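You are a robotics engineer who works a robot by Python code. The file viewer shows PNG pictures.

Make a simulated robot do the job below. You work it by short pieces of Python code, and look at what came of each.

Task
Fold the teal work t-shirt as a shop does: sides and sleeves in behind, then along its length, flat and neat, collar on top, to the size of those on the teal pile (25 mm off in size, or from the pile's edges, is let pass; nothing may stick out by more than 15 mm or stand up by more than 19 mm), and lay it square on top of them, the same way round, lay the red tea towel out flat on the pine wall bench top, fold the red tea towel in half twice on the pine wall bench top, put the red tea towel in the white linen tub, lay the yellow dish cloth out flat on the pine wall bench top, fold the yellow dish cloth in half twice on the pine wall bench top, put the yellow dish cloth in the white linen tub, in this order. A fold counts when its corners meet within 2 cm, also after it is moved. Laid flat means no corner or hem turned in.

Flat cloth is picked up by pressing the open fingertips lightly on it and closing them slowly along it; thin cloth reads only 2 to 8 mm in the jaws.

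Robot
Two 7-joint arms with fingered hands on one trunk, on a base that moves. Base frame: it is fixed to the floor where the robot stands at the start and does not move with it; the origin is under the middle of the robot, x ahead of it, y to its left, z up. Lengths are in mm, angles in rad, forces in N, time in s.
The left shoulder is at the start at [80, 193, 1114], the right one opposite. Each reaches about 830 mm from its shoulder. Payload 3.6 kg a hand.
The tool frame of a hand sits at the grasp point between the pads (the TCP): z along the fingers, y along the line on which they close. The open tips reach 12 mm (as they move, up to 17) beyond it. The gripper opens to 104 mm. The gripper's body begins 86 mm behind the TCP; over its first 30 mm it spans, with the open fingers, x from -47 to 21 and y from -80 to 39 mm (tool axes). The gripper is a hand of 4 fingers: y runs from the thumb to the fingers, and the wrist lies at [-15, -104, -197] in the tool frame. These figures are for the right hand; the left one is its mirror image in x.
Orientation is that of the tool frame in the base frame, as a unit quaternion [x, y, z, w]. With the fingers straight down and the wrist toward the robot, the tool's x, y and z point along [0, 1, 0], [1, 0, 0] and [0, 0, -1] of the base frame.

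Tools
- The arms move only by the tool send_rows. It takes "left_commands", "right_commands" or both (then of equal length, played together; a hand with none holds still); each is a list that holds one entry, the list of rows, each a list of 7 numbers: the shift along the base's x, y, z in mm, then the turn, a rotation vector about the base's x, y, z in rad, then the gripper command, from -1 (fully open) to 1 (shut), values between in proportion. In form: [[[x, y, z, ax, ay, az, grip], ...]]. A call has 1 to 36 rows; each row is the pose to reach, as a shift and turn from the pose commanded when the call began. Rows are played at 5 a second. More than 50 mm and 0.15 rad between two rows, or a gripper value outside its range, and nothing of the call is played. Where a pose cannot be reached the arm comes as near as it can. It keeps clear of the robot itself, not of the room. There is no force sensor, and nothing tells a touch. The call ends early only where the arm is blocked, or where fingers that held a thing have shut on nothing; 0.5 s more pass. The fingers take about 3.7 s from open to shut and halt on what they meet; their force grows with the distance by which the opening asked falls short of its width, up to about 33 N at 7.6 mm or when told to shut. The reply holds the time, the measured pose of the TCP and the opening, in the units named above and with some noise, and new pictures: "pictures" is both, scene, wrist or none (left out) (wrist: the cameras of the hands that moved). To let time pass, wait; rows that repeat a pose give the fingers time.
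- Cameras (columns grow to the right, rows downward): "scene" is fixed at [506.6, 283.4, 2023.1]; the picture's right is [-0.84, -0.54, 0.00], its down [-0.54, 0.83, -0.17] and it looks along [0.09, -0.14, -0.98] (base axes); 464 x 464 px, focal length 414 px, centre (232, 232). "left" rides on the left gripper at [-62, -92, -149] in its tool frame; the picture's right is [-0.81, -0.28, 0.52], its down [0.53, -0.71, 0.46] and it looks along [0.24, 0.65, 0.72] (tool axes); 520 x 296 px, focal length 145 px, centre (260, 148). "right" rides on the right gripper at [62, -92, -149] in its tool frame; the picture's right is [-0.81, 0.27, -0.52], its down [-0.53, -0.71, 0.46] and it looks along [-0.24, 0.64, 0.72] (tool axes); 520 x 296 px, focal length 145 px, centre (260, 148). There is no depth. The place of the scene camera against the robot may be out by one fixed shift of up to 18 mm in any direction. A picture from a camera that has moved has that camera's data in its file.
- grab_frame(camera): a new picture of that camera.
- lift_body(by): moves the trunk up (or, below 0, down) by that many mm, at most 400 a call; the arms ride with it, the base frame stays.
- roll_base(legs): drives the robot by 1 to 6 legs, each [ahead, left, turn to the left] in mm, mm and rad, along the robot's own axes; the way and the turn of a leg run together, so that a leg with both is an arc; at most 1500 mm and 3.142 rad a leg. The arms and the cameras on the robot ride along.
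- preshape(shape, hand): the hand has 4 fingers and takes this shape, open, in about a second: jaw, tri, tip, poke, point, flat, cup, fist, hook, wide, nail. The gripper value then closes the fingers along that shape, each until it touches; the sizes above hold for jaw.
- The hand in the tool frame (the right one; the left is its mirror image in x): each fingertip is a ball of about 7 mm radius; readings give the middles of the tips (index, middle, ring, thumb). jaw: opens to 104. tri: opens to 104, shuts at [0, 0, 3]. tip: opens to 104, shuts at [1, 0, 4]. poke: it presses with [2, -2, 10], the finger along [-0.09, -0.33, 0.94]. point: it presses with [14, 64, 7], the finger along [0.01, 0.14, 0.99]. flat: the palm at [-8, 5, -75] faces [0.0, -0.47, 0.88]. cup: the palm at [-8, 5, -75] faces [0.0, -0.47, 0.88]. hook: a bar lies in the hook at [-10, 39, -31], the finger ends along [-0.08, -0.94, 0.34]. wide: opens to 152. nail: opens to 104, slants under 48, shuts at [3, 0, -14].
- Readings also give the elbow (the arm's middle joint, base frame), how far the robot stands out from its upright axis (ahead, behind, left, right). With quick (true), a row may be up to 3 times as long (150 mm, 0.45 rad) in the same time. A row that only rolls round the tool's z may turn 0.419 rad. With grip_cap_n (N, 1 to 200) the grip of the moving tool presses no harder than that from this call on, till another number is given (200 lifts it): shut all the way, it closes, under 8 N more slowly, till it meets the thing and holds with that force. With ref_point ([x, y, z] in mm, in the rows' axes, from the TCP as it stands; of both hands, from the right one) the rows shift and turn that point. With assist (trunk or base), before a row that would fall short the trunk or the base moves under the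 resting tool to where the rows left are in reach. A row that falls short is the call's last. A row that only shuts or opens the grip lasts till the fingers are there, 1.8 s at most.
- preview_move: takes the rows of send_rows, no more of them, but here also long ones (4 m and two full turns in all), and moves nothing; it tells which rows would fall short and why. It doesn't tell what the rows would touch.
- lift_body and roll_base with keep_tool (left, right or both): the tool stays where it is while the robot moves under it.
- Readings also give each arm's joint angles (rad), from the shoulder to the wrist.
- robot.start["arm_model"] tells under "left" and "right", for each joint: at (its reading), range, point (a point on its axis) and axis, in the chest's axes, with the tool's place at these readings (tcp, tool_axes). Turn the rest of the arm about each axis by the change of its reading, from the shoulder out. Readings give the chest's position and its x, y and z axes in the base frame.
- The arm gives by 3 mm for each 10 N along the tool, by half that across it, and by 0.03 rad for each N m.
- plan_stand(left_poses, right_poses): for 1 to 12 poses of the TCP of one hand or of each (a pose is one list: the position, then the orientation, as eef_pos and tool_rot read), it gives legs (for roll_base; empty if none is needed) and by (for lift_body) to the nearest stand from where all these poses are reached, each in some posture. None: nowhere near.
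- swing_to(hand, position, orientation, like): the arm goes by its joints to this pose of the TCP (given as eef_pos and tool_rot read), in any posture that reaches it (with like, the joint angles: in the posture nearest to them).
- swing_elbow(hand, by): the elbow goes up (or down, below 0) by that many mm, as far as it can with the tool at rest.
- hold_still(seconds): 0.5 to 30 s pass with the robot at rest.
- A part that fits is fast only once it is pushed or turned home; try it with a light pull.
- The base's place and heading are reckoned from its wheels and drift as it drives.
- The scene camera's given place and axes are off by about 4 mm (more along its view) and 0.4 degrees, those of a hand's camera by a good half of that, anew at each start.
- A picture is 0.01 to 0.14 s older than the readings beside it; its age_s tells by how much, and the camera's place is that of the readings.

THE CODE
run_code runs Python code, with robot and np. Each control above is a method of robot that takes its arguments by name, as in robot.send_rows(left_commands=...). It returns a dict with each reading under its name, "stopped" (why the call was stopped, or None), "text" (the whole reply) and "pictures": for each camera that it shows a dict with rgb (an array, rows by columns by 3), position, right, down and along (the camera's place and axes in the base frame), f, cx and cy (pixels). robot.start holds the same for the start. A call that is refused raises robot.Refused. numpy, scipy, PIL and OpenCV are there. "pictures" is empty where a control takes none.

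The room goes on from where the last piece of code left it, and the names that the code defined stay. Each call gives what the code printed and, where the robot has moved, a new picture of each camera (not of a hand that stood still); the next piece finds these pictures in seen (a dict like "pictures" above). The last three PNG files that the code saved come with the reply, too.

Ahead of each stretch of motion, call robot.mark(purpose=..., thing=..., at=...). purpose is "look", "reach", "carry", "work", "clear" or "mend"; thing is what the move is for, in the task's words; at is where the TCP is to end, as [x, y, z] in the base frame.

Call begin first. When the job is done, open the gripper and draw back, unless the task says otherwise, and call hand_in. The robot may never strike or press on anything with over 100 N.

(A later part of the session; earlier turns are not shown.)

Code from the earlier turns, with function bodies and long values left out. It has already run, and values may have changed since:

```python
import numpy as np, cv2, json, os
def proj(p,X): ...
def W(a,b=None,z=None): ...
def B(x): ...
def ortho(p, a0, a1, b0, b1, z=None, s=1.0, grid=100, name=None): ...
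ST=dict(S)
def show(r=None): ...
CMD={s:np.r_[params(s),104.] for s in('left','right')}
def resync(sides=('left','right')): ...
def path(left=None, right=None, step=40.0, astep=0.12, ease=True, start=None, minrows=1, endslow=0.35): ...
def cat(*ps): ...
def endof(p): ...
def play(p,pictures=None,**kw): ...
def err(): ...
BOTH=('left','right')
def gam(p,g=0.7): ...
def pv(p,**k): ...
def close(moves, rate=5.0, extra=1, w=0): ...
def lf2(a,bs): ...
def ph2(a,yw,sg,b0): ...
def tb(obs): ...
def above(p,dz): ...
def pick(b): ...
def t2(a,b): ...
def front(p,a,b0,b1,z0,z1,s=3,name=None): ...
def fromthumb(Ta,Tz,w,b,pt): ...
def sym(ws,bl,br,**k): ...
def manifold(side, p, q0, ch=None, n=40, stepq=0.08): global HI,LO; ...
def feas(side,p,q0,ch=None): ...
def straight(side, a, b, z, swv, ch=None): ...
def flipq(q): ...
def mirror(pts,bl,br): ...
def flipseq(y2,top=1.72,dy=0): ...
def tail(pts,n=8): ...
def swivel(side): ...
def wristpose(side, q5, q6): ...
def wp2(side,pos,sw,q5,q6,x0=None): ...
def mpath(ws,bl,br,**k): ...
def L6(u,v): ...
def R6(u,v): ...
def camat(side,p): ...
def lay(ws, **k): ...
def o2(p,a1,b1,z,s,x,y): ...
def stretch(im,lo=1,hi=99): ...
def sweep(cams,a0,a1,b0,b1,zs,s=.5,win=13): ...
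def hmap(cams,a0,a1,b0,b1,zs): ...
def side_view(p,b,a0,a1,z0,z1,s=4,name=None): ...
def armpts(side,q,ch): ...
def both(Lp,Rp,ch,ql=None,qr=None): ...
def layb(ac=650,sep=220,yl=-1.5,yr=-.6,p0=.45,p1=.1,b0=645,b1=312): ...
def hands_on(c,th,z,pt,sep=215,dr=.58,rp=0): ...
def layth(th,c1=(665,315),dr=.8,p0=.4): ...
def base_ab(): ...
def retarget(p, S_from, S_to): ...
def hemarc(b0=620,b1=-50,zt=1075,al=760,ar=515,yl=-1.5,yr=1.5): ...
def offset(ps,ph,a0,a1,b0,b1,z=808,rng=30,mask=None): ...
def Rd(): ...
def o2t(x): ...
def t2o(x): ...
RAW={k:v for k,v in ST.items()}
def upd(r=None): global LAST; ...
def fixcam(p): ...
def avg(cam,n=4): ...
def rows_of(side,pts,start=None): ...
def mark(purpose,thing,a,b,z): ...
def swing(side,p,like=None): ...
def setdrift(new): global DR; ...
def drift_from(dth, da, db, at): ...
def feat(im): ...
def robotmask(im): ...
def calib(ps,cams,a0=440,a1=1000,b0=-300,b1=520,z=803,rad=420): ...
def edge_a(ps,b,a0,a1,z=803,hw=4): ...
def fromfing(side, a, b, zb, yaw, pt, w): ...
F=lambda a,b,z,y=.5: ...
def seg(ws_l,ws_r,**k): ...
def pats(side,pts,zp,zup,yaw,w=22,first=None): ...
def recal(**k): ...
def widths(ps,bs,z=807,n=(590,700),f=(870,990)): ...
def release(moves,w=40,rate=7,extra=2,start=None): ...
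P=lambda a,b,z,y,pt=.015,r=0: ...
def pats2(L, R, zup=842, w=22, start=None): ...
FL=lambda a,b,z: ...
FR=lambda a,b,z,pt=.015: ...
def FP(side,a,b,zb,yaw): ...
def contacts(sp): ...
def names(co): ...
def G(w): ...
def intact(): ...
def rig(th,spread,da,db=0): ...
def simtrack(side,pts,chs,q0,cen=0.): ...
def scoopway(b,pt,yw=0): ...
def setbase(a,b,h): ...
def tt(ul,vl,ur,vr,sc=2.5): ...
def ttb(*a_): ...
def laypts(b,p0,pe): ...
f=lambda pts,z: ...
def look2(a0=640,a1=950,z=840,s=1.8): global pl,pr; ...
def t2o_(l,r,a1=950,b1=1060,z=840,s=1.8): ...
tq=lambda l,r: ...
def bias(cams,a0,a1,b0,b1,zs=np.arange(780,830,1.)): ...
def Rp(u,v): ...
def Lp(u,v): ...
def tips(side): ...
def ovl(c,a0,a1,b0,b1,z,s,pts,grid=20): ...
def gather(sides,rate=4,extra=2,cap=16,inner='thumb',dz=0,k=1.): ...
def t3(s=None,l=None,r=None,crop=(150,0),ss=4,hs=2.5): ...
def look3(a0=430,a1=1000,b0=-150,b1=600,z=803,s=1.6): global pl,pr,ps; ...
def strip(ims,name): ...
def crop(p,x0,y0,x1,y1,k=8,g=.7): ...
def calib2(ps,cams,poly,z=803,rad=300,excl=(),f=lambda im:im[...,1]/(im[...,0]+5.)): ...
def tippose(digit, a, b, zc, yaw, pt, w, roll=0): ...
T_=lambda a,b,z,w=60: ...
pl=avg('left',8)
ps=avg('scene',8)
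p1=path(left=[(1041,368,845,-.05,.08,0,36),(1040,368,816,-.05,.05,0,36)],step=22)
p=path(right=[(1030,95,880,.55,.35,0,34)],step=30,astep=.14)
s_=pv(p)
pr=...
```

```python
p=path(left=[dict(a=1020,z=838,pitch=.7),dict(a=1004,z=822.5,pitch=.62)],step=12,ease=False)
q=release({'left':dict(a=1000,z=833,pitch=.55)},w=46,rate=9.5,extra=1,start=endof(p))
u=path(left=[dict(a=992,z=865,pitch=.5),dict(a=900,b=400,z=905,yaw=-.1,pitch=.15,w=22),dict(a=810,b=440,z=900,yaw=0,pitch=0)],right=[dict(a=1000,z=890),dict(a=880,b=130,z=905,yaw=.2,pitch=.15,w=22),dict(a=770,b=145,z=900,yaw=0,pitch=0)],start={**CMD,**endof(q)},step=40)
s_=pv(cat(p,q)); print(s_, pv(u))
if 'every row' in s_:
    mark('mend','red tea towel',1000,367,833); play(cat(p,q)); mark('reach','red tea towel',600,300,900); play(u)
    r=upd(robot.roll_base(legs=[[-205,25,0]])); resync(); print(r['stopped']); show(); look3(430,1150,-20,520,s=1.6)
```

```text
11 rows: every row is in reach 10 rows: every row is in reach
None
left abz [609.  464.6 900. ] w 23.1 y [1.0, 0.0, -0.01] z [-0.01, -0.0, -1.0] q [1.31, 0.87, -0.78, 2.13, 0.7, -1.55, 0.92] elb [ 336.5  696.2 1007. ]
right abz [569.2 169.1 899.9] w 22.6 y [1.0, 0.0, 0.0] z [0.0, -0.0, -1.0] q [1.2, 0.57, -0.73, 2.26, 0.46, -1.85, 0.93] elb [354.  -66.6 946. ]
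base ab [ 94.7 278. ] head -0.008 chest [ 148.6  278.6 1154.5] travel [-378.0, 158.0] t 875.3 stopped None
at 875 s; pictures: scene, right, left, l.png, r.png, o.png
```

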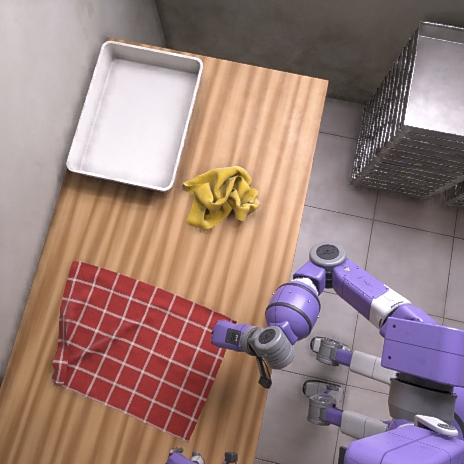

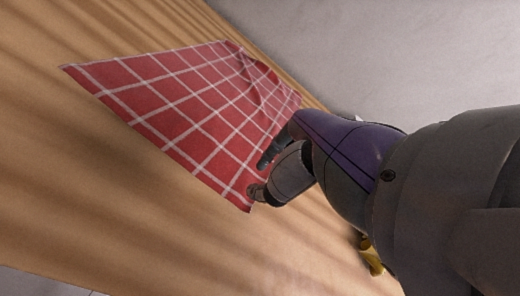

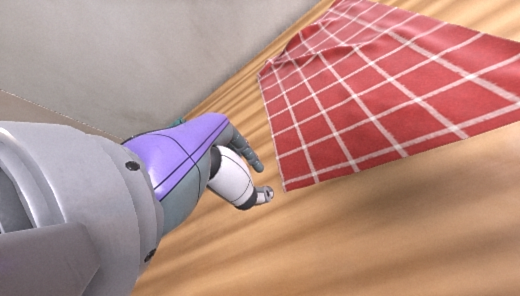

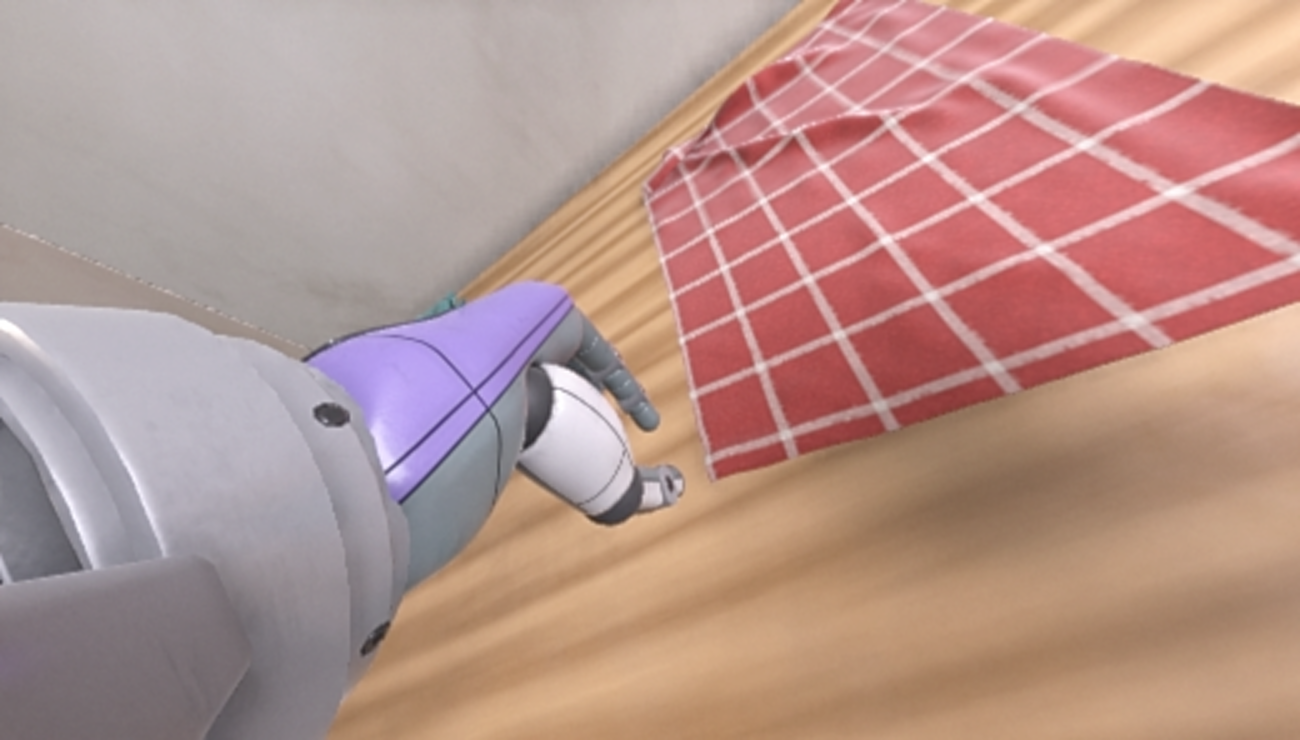

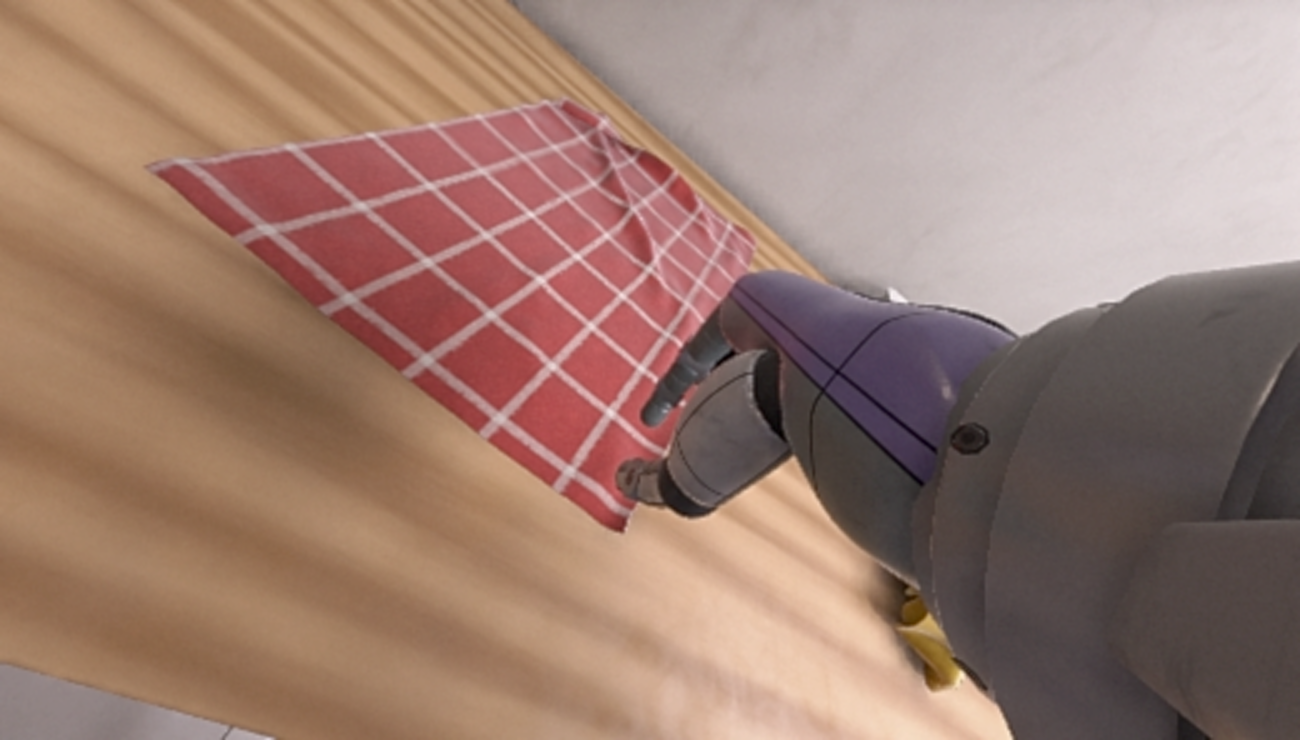

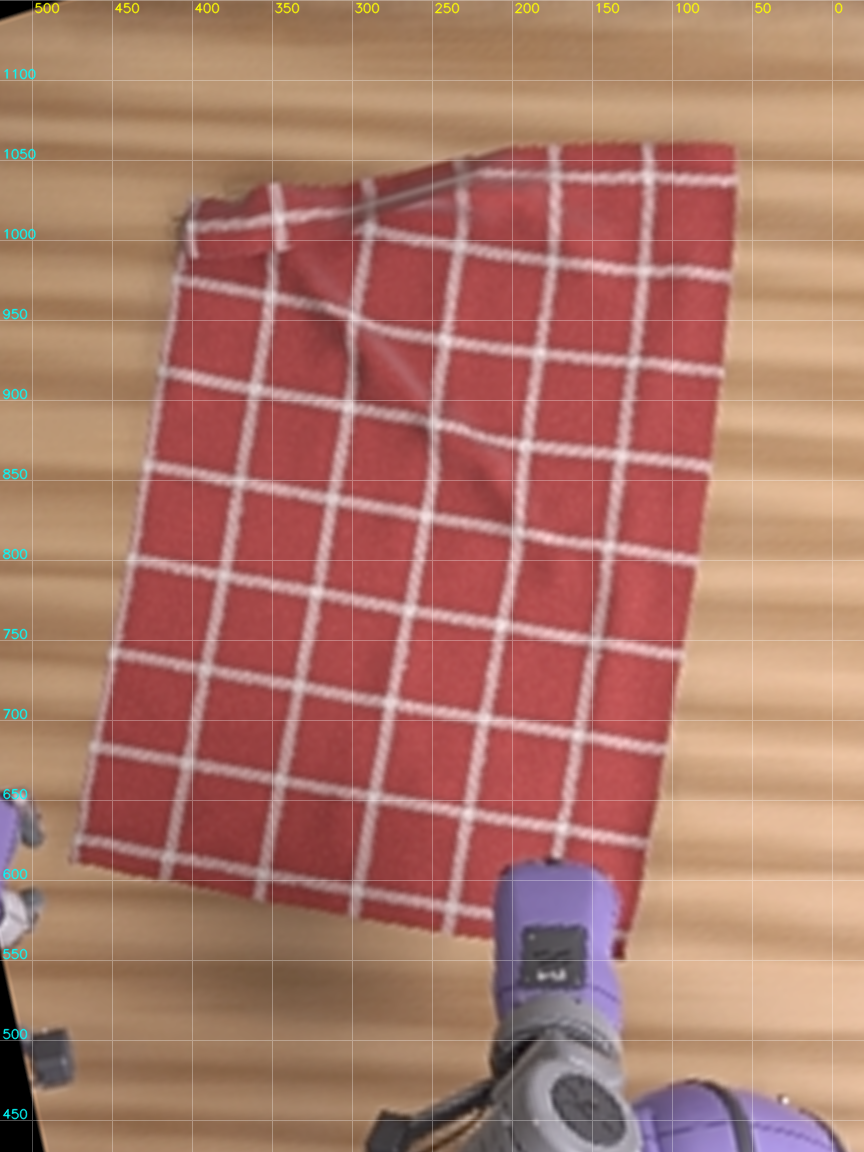

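```python
d_=calib2(ps,[pl,pr],[(620,465),(800,435),(800,200),(640,230),(585,240)],rad=380,excl=[(590,170,70)])
x_=B(o2t(t2o(W(600,300,803)))) 
setdrift(d_); resync(); show()
p1=path(left=[(636,453,840,-.17,-.015,0,22),(636,453,811.5)],right=[(580,149,840,-.17,-.015,0,22),(580,149,811.5)],step=26)
p2=path(left=[dict(a=531,b=447,yaw=-.12)],right=[dict(a=492,b=140.5,yaw=-.12)],start=endof(p1),step=14)
p3=path(left=[dict(z=845),dict(a=570,b=435,z=900,w=30)],right=[dict(z=845),dict(a=540,b=130,z=900,w=30)],start=endof(p2),step=35)
s_=pv(cat(p1,p2,p3)); print(s_)
```

```text
drift [-0.008, 0.777, -2.292] fit 0.93 2
left abz [607.  466.2 900. ] w 23.1 y [1.0, 0.01, -0.01] z [-0.01, -0.0, -1.0] q [1.31, 0.87, -0.78, 2.13, 0.7, -1.55, 0.92] elb [ 332.7  695.7 1007. ]
right abz [569.6 170.5 899.9] w 22.6 y [1.0, 0.01, 0.0] z [0.0, -0.0, -1.0] q [1.2, 0.57, -0.73, 2.26, 0.46, -1.85, 0.93] elb [356.2 -66.9 946. ]
base ab [ 94.2 275.7] head 0.0 chest [ 148.1  276.7 1154.5] travel [-378.0, 158.0] t 875.3 stopped None
21 rows: every row is in reach
at 875 s; pictures: scene
```

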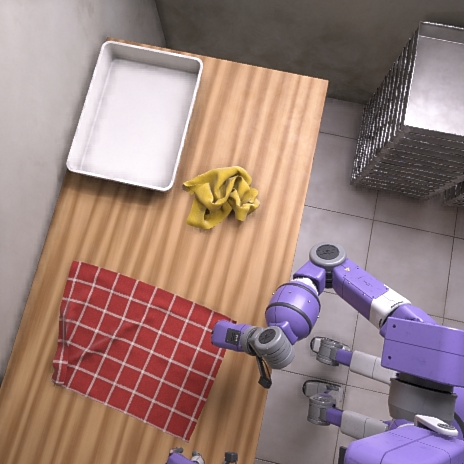

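```python
mark('reach','red tea towel',608,301,812); play(p1); err()
mark('work','red tea towel',512,294,812); play(p2); err()
mark('clear','red tea towel',555,282,900); play(p3); look3(430,1150,-20,520,s=1.6)
```

```text
left cmd [636.  453.  811.5] [-0.17, -0.02, 0.0] err [0.6 0.  2. ] [-0.001, 0.005, 0.002] w 23.4 tips [[0.3, 17.2, 4.1], [8.8, -4.1, -46.3], [24.5, -6.8, -56.1], [0.3, -18.8, 2.6]]
right cmd [580.  149.  811.5] [-0.17, -0.02, 0.0] err [-0.   0.4  1. ] [0.001, -0.0, 0.002] w 22.6 tips [[0.2, 17.9, 3.7], [-8.9, -4.1, -46.9], [-24.6, -7.0, -54.9], [0.3, -18.6, 2.9]]
left cmd [531.  447.  811.5] [-0.12, -0.02, 0.0] err [0.8 0.1 2.3] [0.002, 0.005, -0.001] w 11.4 tips [[-1.3, 12.3, 4.8], [7.7, -3.3, -48.8], [25.1, -6.9, -57.2], [-0.7, -12.6, 2.6]]
right cmd [492.  140.5 811.5] [-0.12, -0.02, 0.0] err [-0.5  0.2  0.7] [-0.003, 0.002, -0.001] w 23.7 tips [[-0.8, 19.1, 4.5], [-8.7, -3.9, -47.6], [-24.6, -7.0, -54.9], [0.3, -18.6, 2.9]]
at 881 s; pictures: scene, right, left, l.png, r.png, o.png
```

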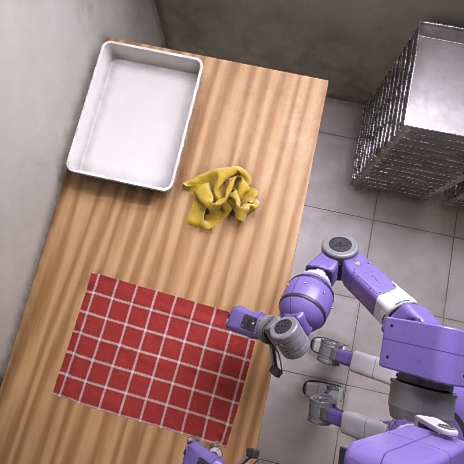

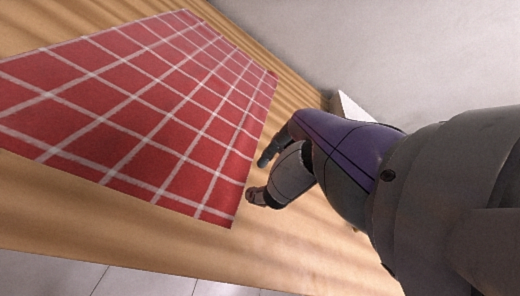

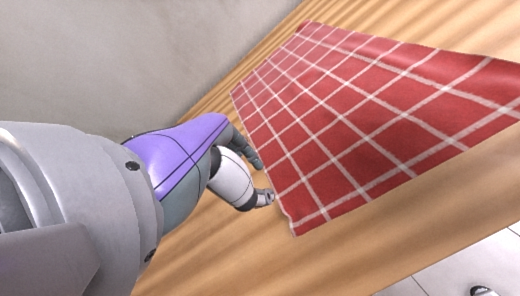

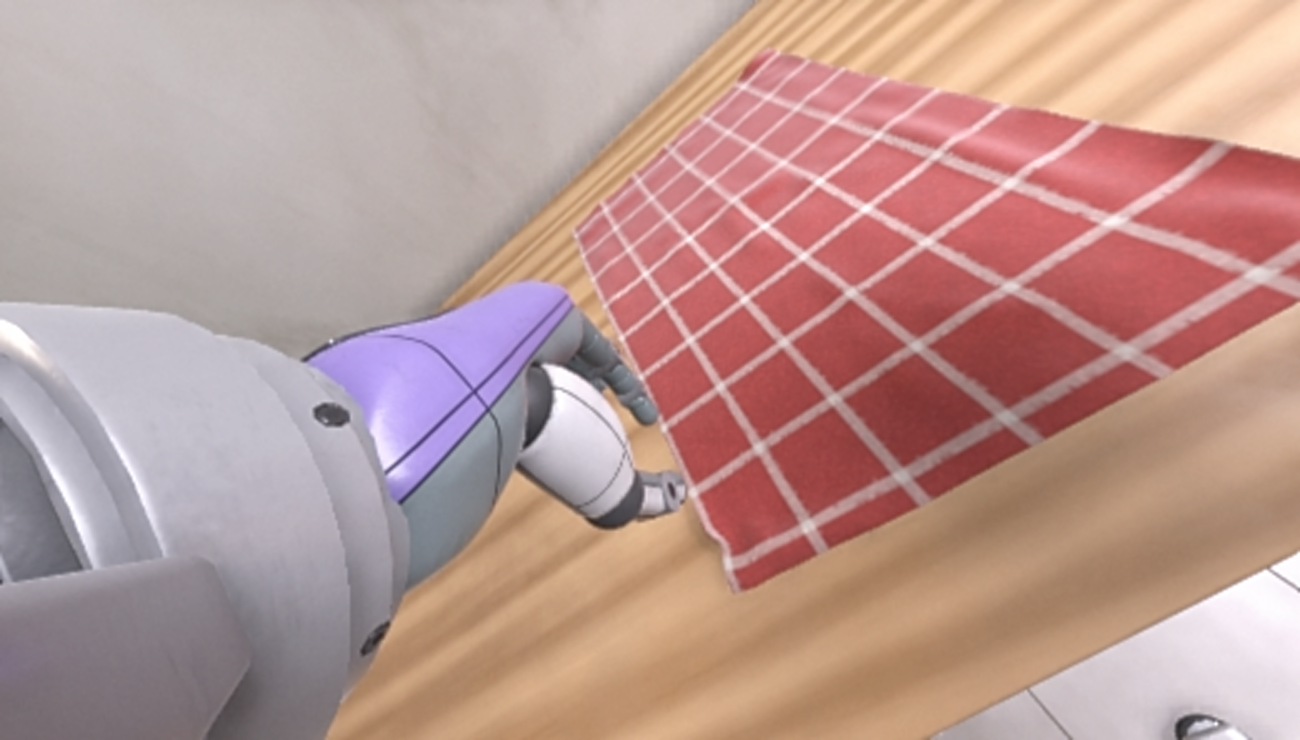

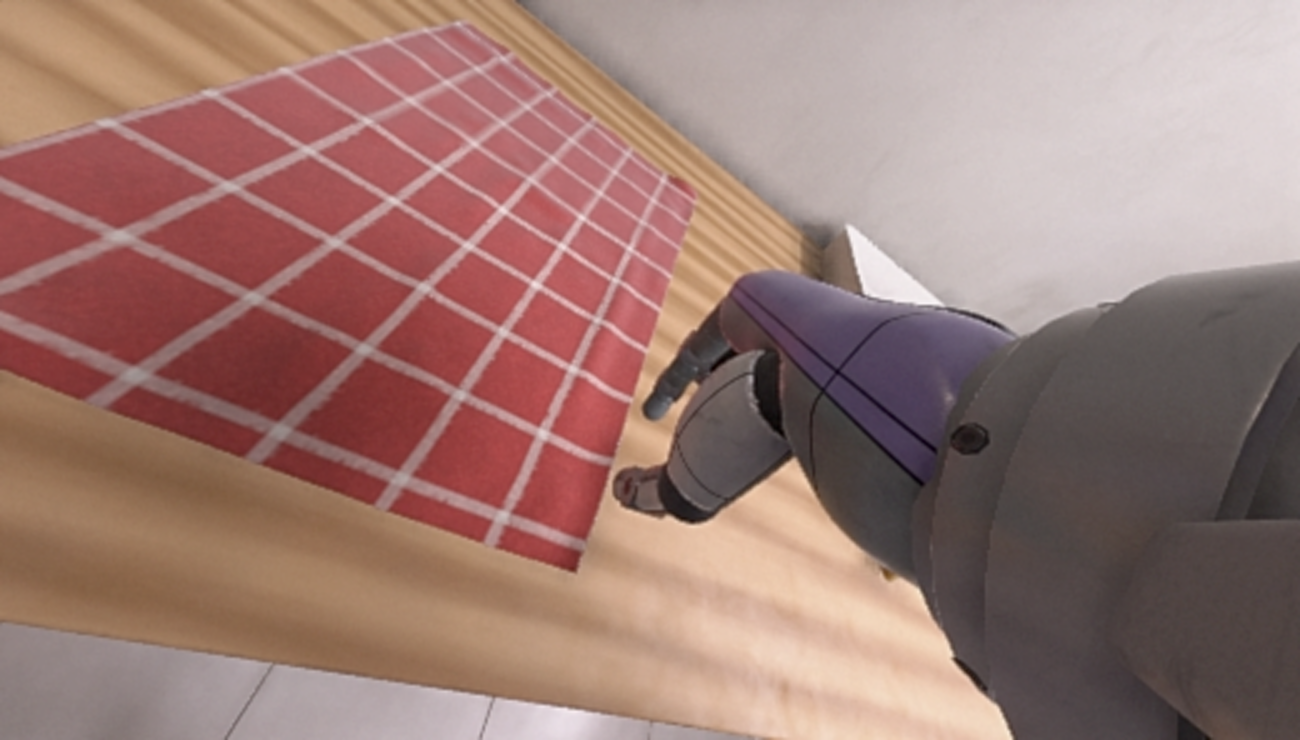

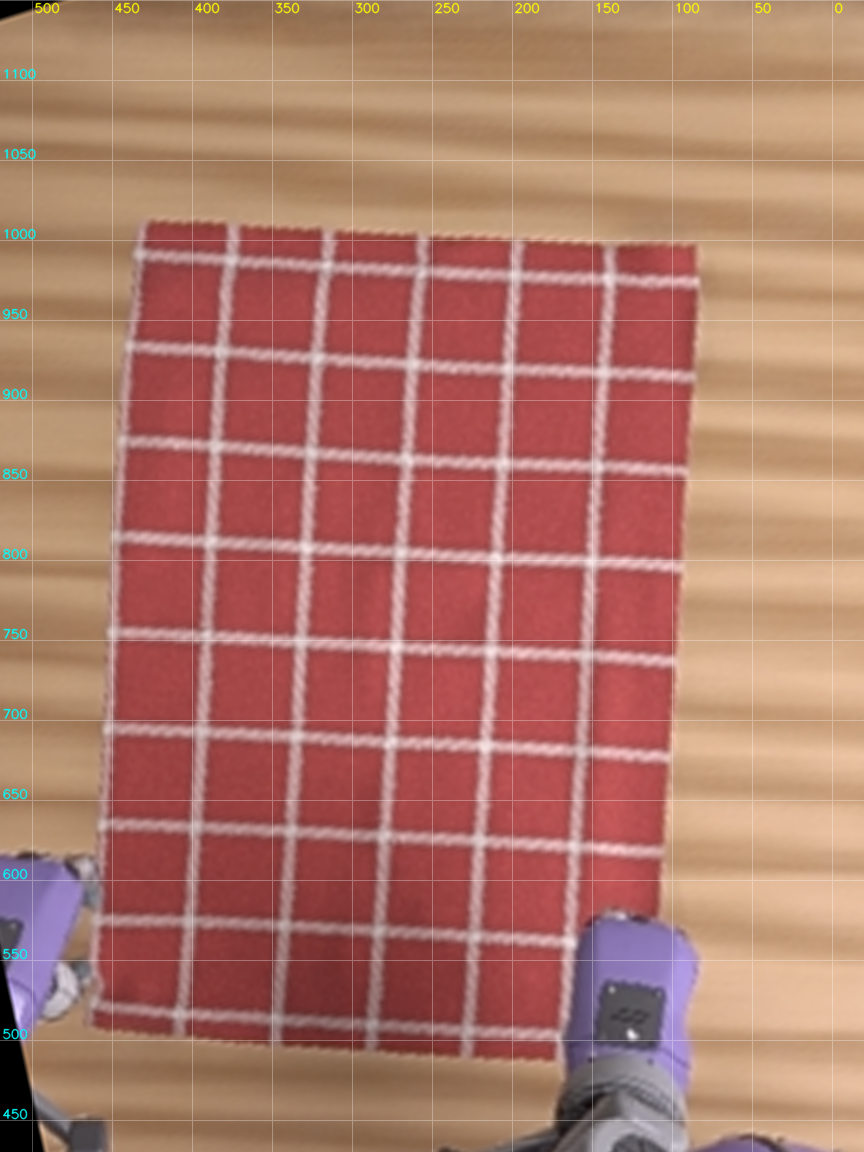

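```python
mark('reach','red tea towel',976,258,860)
r=upd(robot.roll_base(legs=[[160,-15,0]])); resync(); print(r['stopped'])
p=path(left=[(900,420,900,-.065,0,0,28),(980,416,856,-.065,-.015,0,28)],right=[(880,108,900,-.065,0,0,28),(965,101,856,-.065,-.015,0,28)],step=42)
q=path(left=[dict(a=986,z=811)],right=[dict(a=972,z=811)],start=endof(p))
s_=pv(cat(p,q)); print(s_)
if 'every row' in s_:
    play(p); show(); ps=avg('scene',6);pl=avg('left',4);pr=avg('right',4)
    d_=calib2(ps,[pl,pr],[(800,400),(985,385),(975,135),(790,150)],rad=330,excl=[(880,350,50),(865,175,50)])
    setdrift(d_); resync(); show(); pl=avg('left',4);pr=avg('right',4)
    strip([ortho(gam(c,.8),920,1050,b0,b0+130,z=803,s=3,grid=20) for c,b0 in ((pl,330),(pr,50))],'a.png')
    ortho(gam(ps,.8),430,1100,0,520,z=803,s=1.6,grid=50,name='o.png')
```

```text
None
12 rows: every row is in reach
left abz [979.9 416.2 856.2] w 29.4 y [1.0, -0.07, -0.01] z [-0.01, 0.0, -1.0] q [1.66, 0.3, -0.87, 0.9, 0.67, -1.11, 0.36] elb [ 605.2  527.7 1033.9]
right abz [965.1 101.  855.2] w 28.6 y [1.0, -0.07, -0.01] z [-0.01, 0.0, -1.0] q [1.55, 0.31, -0.72, 1.06, 0.48, -1.24, 0.51] elb [ 593.3   -5.7 1007. ]
base ab [245.7 265.6] head 0.005 chest [ 304.4  263.4 1154.8] travel [-378.0, 158.0] t 885.8 stopped None
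drift [0.025, 1.473, 0.393] fit 0.77 2
left abz [982.  413.5 856.2] w 29.4 y [1.0, -0.09, -0.01] z [-0.01, 0.0, -1.0] q [1.66, 0.3, -0.87, 0.9, 0.67, -1.11, 0.36] elb [ 610.2  534.2 1033.9]
right abz [959.5  98.8 855.2] w 28.6 y [1.0, -0.09, -0.01] z [-0.01, 0.0, -1.0] q [1.55, 0.31, -0.72, 1.06, 0.48, -1.24, 0.51] elb [ 585.2    1.3 1007. ]
base ab [244.4 281.1] head -0.02 chest [ 303.   277.4 1154.8] travel [-378.0, 158.0] t 885.8 stopped None
at 886 s; pictures: scene, right, left, a.png, o.png
```

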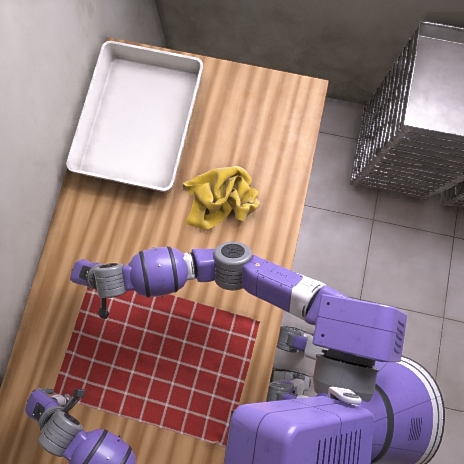

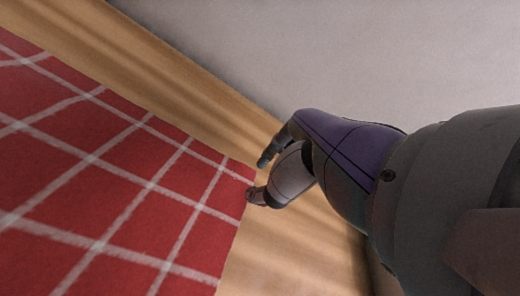

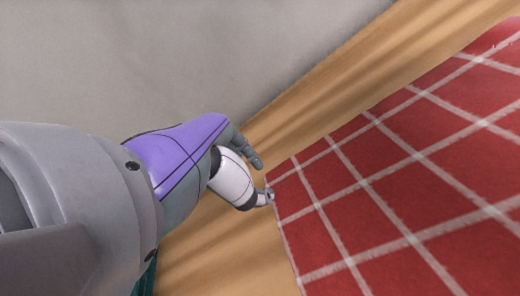

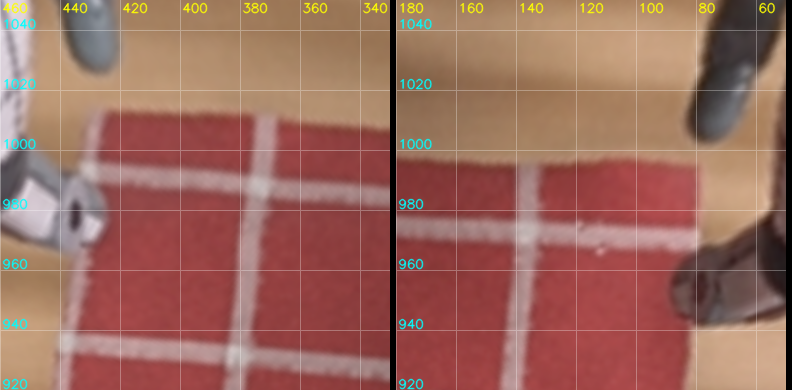

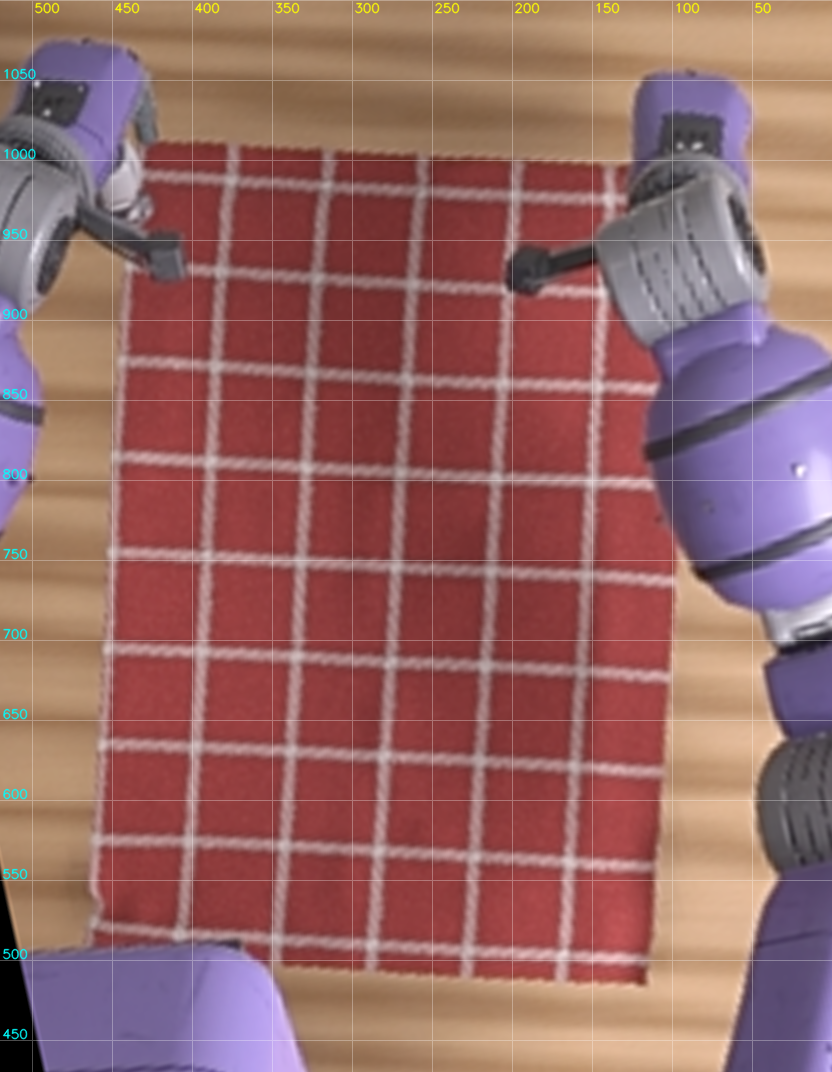

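```python
setdrift(drift_from(-.012,-1,-2,(990,255))); resync()
q=path(left=[(985,417,830,-.065,-.015,0,28),(986,417,811.2)],right=[(971,102,830,-.065,-.015,0,28),(972,102,810.2)],step=20)
s_=pv(q); print(s_)
if 'every row' in s_:
    mark('reach','red tea towel',979,260,811); play(q); err()
    gather(BOTH,rate=4,extra=2,cap=12,dz=-1); print(ST['left_gripper_width'],ST['right_gripper_width'])
    ax=np.array([np.cos(-.065),np.sin(-.065)]); L0=CMD['left'][:2].copy(); R0_=CMD['right'][:2].copy()
    p=path(left=[(*(L0-ax*3),825),(*(L0-ax*40),858)],right=[(*(R0_-ax*3),825),(*(R0_-ax*40),858)],step=20)
    mark('work','red tea towel',925,262,858); play(p); show(); look3(430,1100,0,520)
```

```text
4 rows: every row is in reach
left cmd [986.  417.  811.2] [-0.06, -0.02, 0.0] err [ 0.3 -0.6  2.6] [-0.003, 0.002, -0.0] w 29.4 tips [[-0.3, 21.7, 4.2], [8.5, -3.7, -47.1], [25.4, -7.2, -54.9], [-0.2, -21.7, 3.4]]
right cmd [972.  102.  810.2] [-0.06, -0.02, 0.0] err [-0.   0.3  2.4] [-0.003, 0.001, -0.001] w 28.6 tips [[-0.1, 21.0, 3.8], [-7.6, -3.7, -47.1], [-24.6, -7.0, -54.9], [0.0, -23.0, 3.3]]
12.5 8.8
left abz [933.1 420.1 858.1] w 12.5 y [1.0, -0.07, -0.02] z [-0.02, 0.0, -1.0] q [1.54, 0.45, -0.87, 1.26, 0.65, -1.25, 0.52] elb [ 581.7  576.  1009. ]
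right abz [918.5 106.1 858.7] w 8.6 y [1.0, -0.07, -0.02] z [-0.02, -0.0, -1.0] q [1.44, 0.4, -0.7, 1.35, 0.47, -1.38, 0.58] elb [566.8 -26.5 983. ]
base ab [245.1 274.2] head -0.008 chest [ 303.8  271.2 1154.6] travel [-378.0, 158.0] t 891.0 stopped None
at 891 s; pictures: scene, right, left, l.png, r.png, o.png
```

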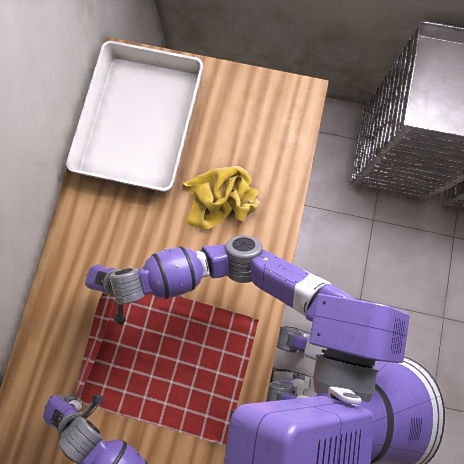

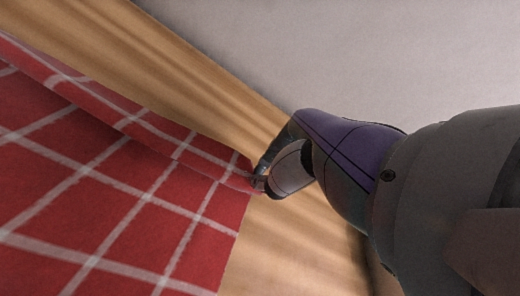

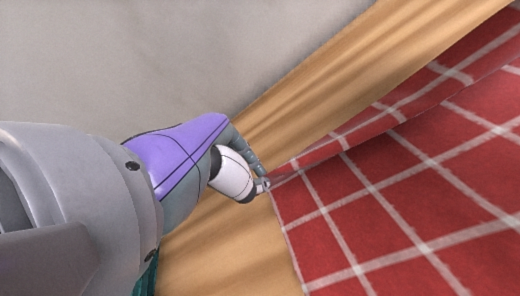

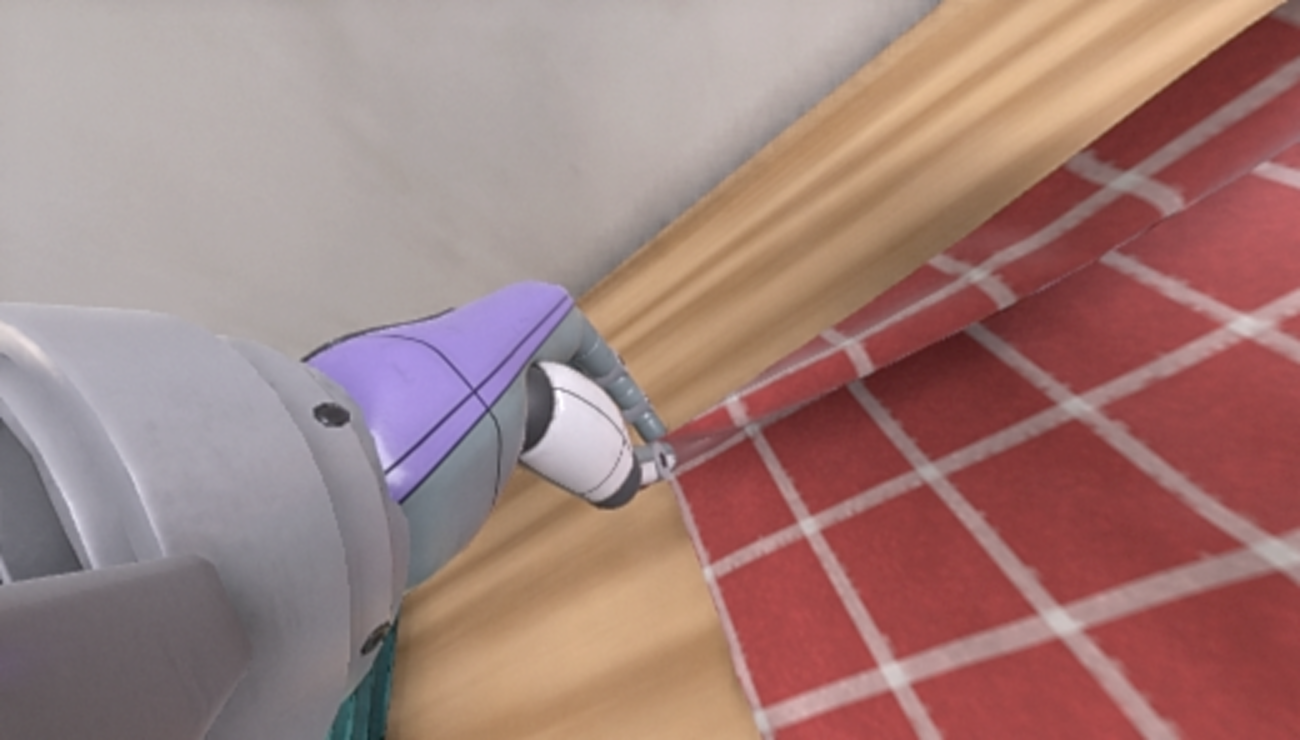

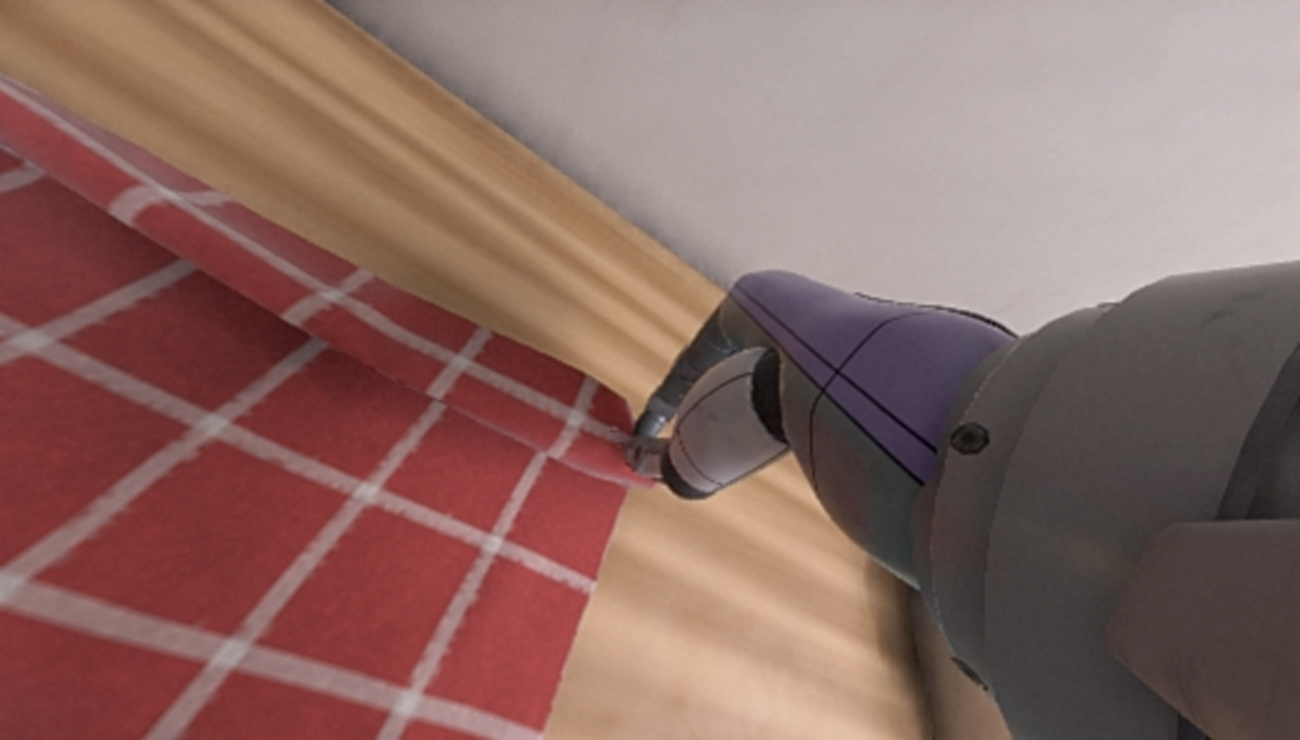

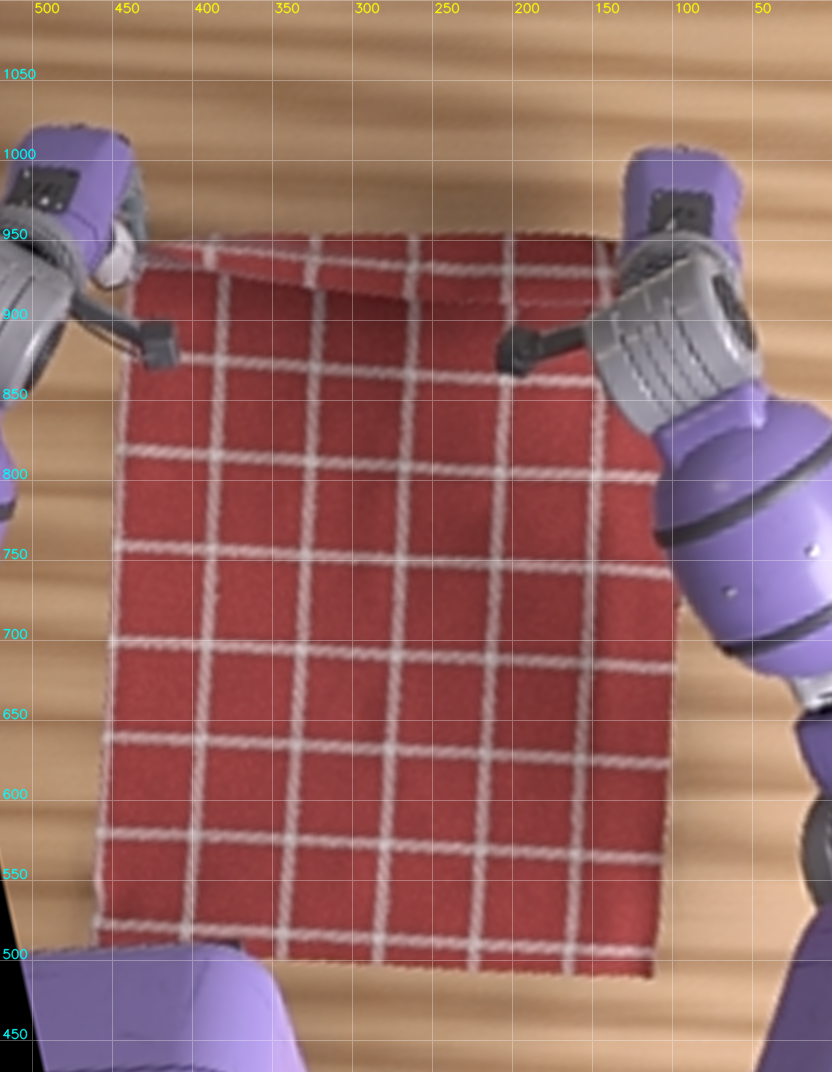

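```python
p=path(left=[dict(a=860,b=423,z=925,pitch=.05),dict(a=765,b=427,z=1003,pitch=.15)],right=[dict(a=844,b=108.5,z=925,pitch=.05),dict(a=747,b=112.5,z=1003,pitch=.15)],step=28)
s_=pv(p); print(s_)
if 'every row' in s_:
    mark('work','red tea towel',756,270,1003); play(p); show()
    r=upd(robot.roll_base(legs=[[-190,0,0]],keep_tool='both')); resync(); print(r['stopped']); show(); look3(430,1100,0,520)
```

```text
10 rows: every row is in reach
left abz [ 764.3  427.1 1002.4] w 12.2 y [0.99, -0.06, 0.15] z [0.15, -0.01, -0.99] q [1.47, 0.8, -0.69, 2.24, 0.74, -1.72, 0.91] elb [ 526.1  672.1 1029. ]
right abz [ 745.9  112.9 1003.3] w 8.6 y [0.99, -0.06, 0.15] z [0.15, -0.01, -0.99] q [1.44, 0.7, -0.65, 2.31, 0.63, -1.91, 0.98] elb [ 530.5 -109.8 1010. ]
base ab [245.  274.2] head -0.008 chest [ 303.5  271.1 1154.8] travel [-378.0, 158.0] t 893.4 stopped None
None
left abz [ 765.4  426.7 1003.4] w 12.2 y [0.99, -0.06, 0.15] z [0.15, -0.01, -0.99] q [1.73, 0.48, -0.8, 1.36, 0.67, -1.36, 0.52] elb [ 409.4  587.  1062. ]
right abz [ 746.9  112.5 1003.7] w 8.6 y [0.99, -0.06, 0.14] z [0.14, -0.01, -0.99] q [1.68, 0.44, -0.75, 1.46, 0.54, -1.49, 0.64] elb [ 403.8  -38.8 1049. ]
base ab [ 55.6 269.3] head -0.002 chest [ 114.2  272.  1154.4] travel [-378.0, 158.0] t 897.9 stopped None
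at 898 s; pictures: scene, right, left, l.png, r.png, o.png
```

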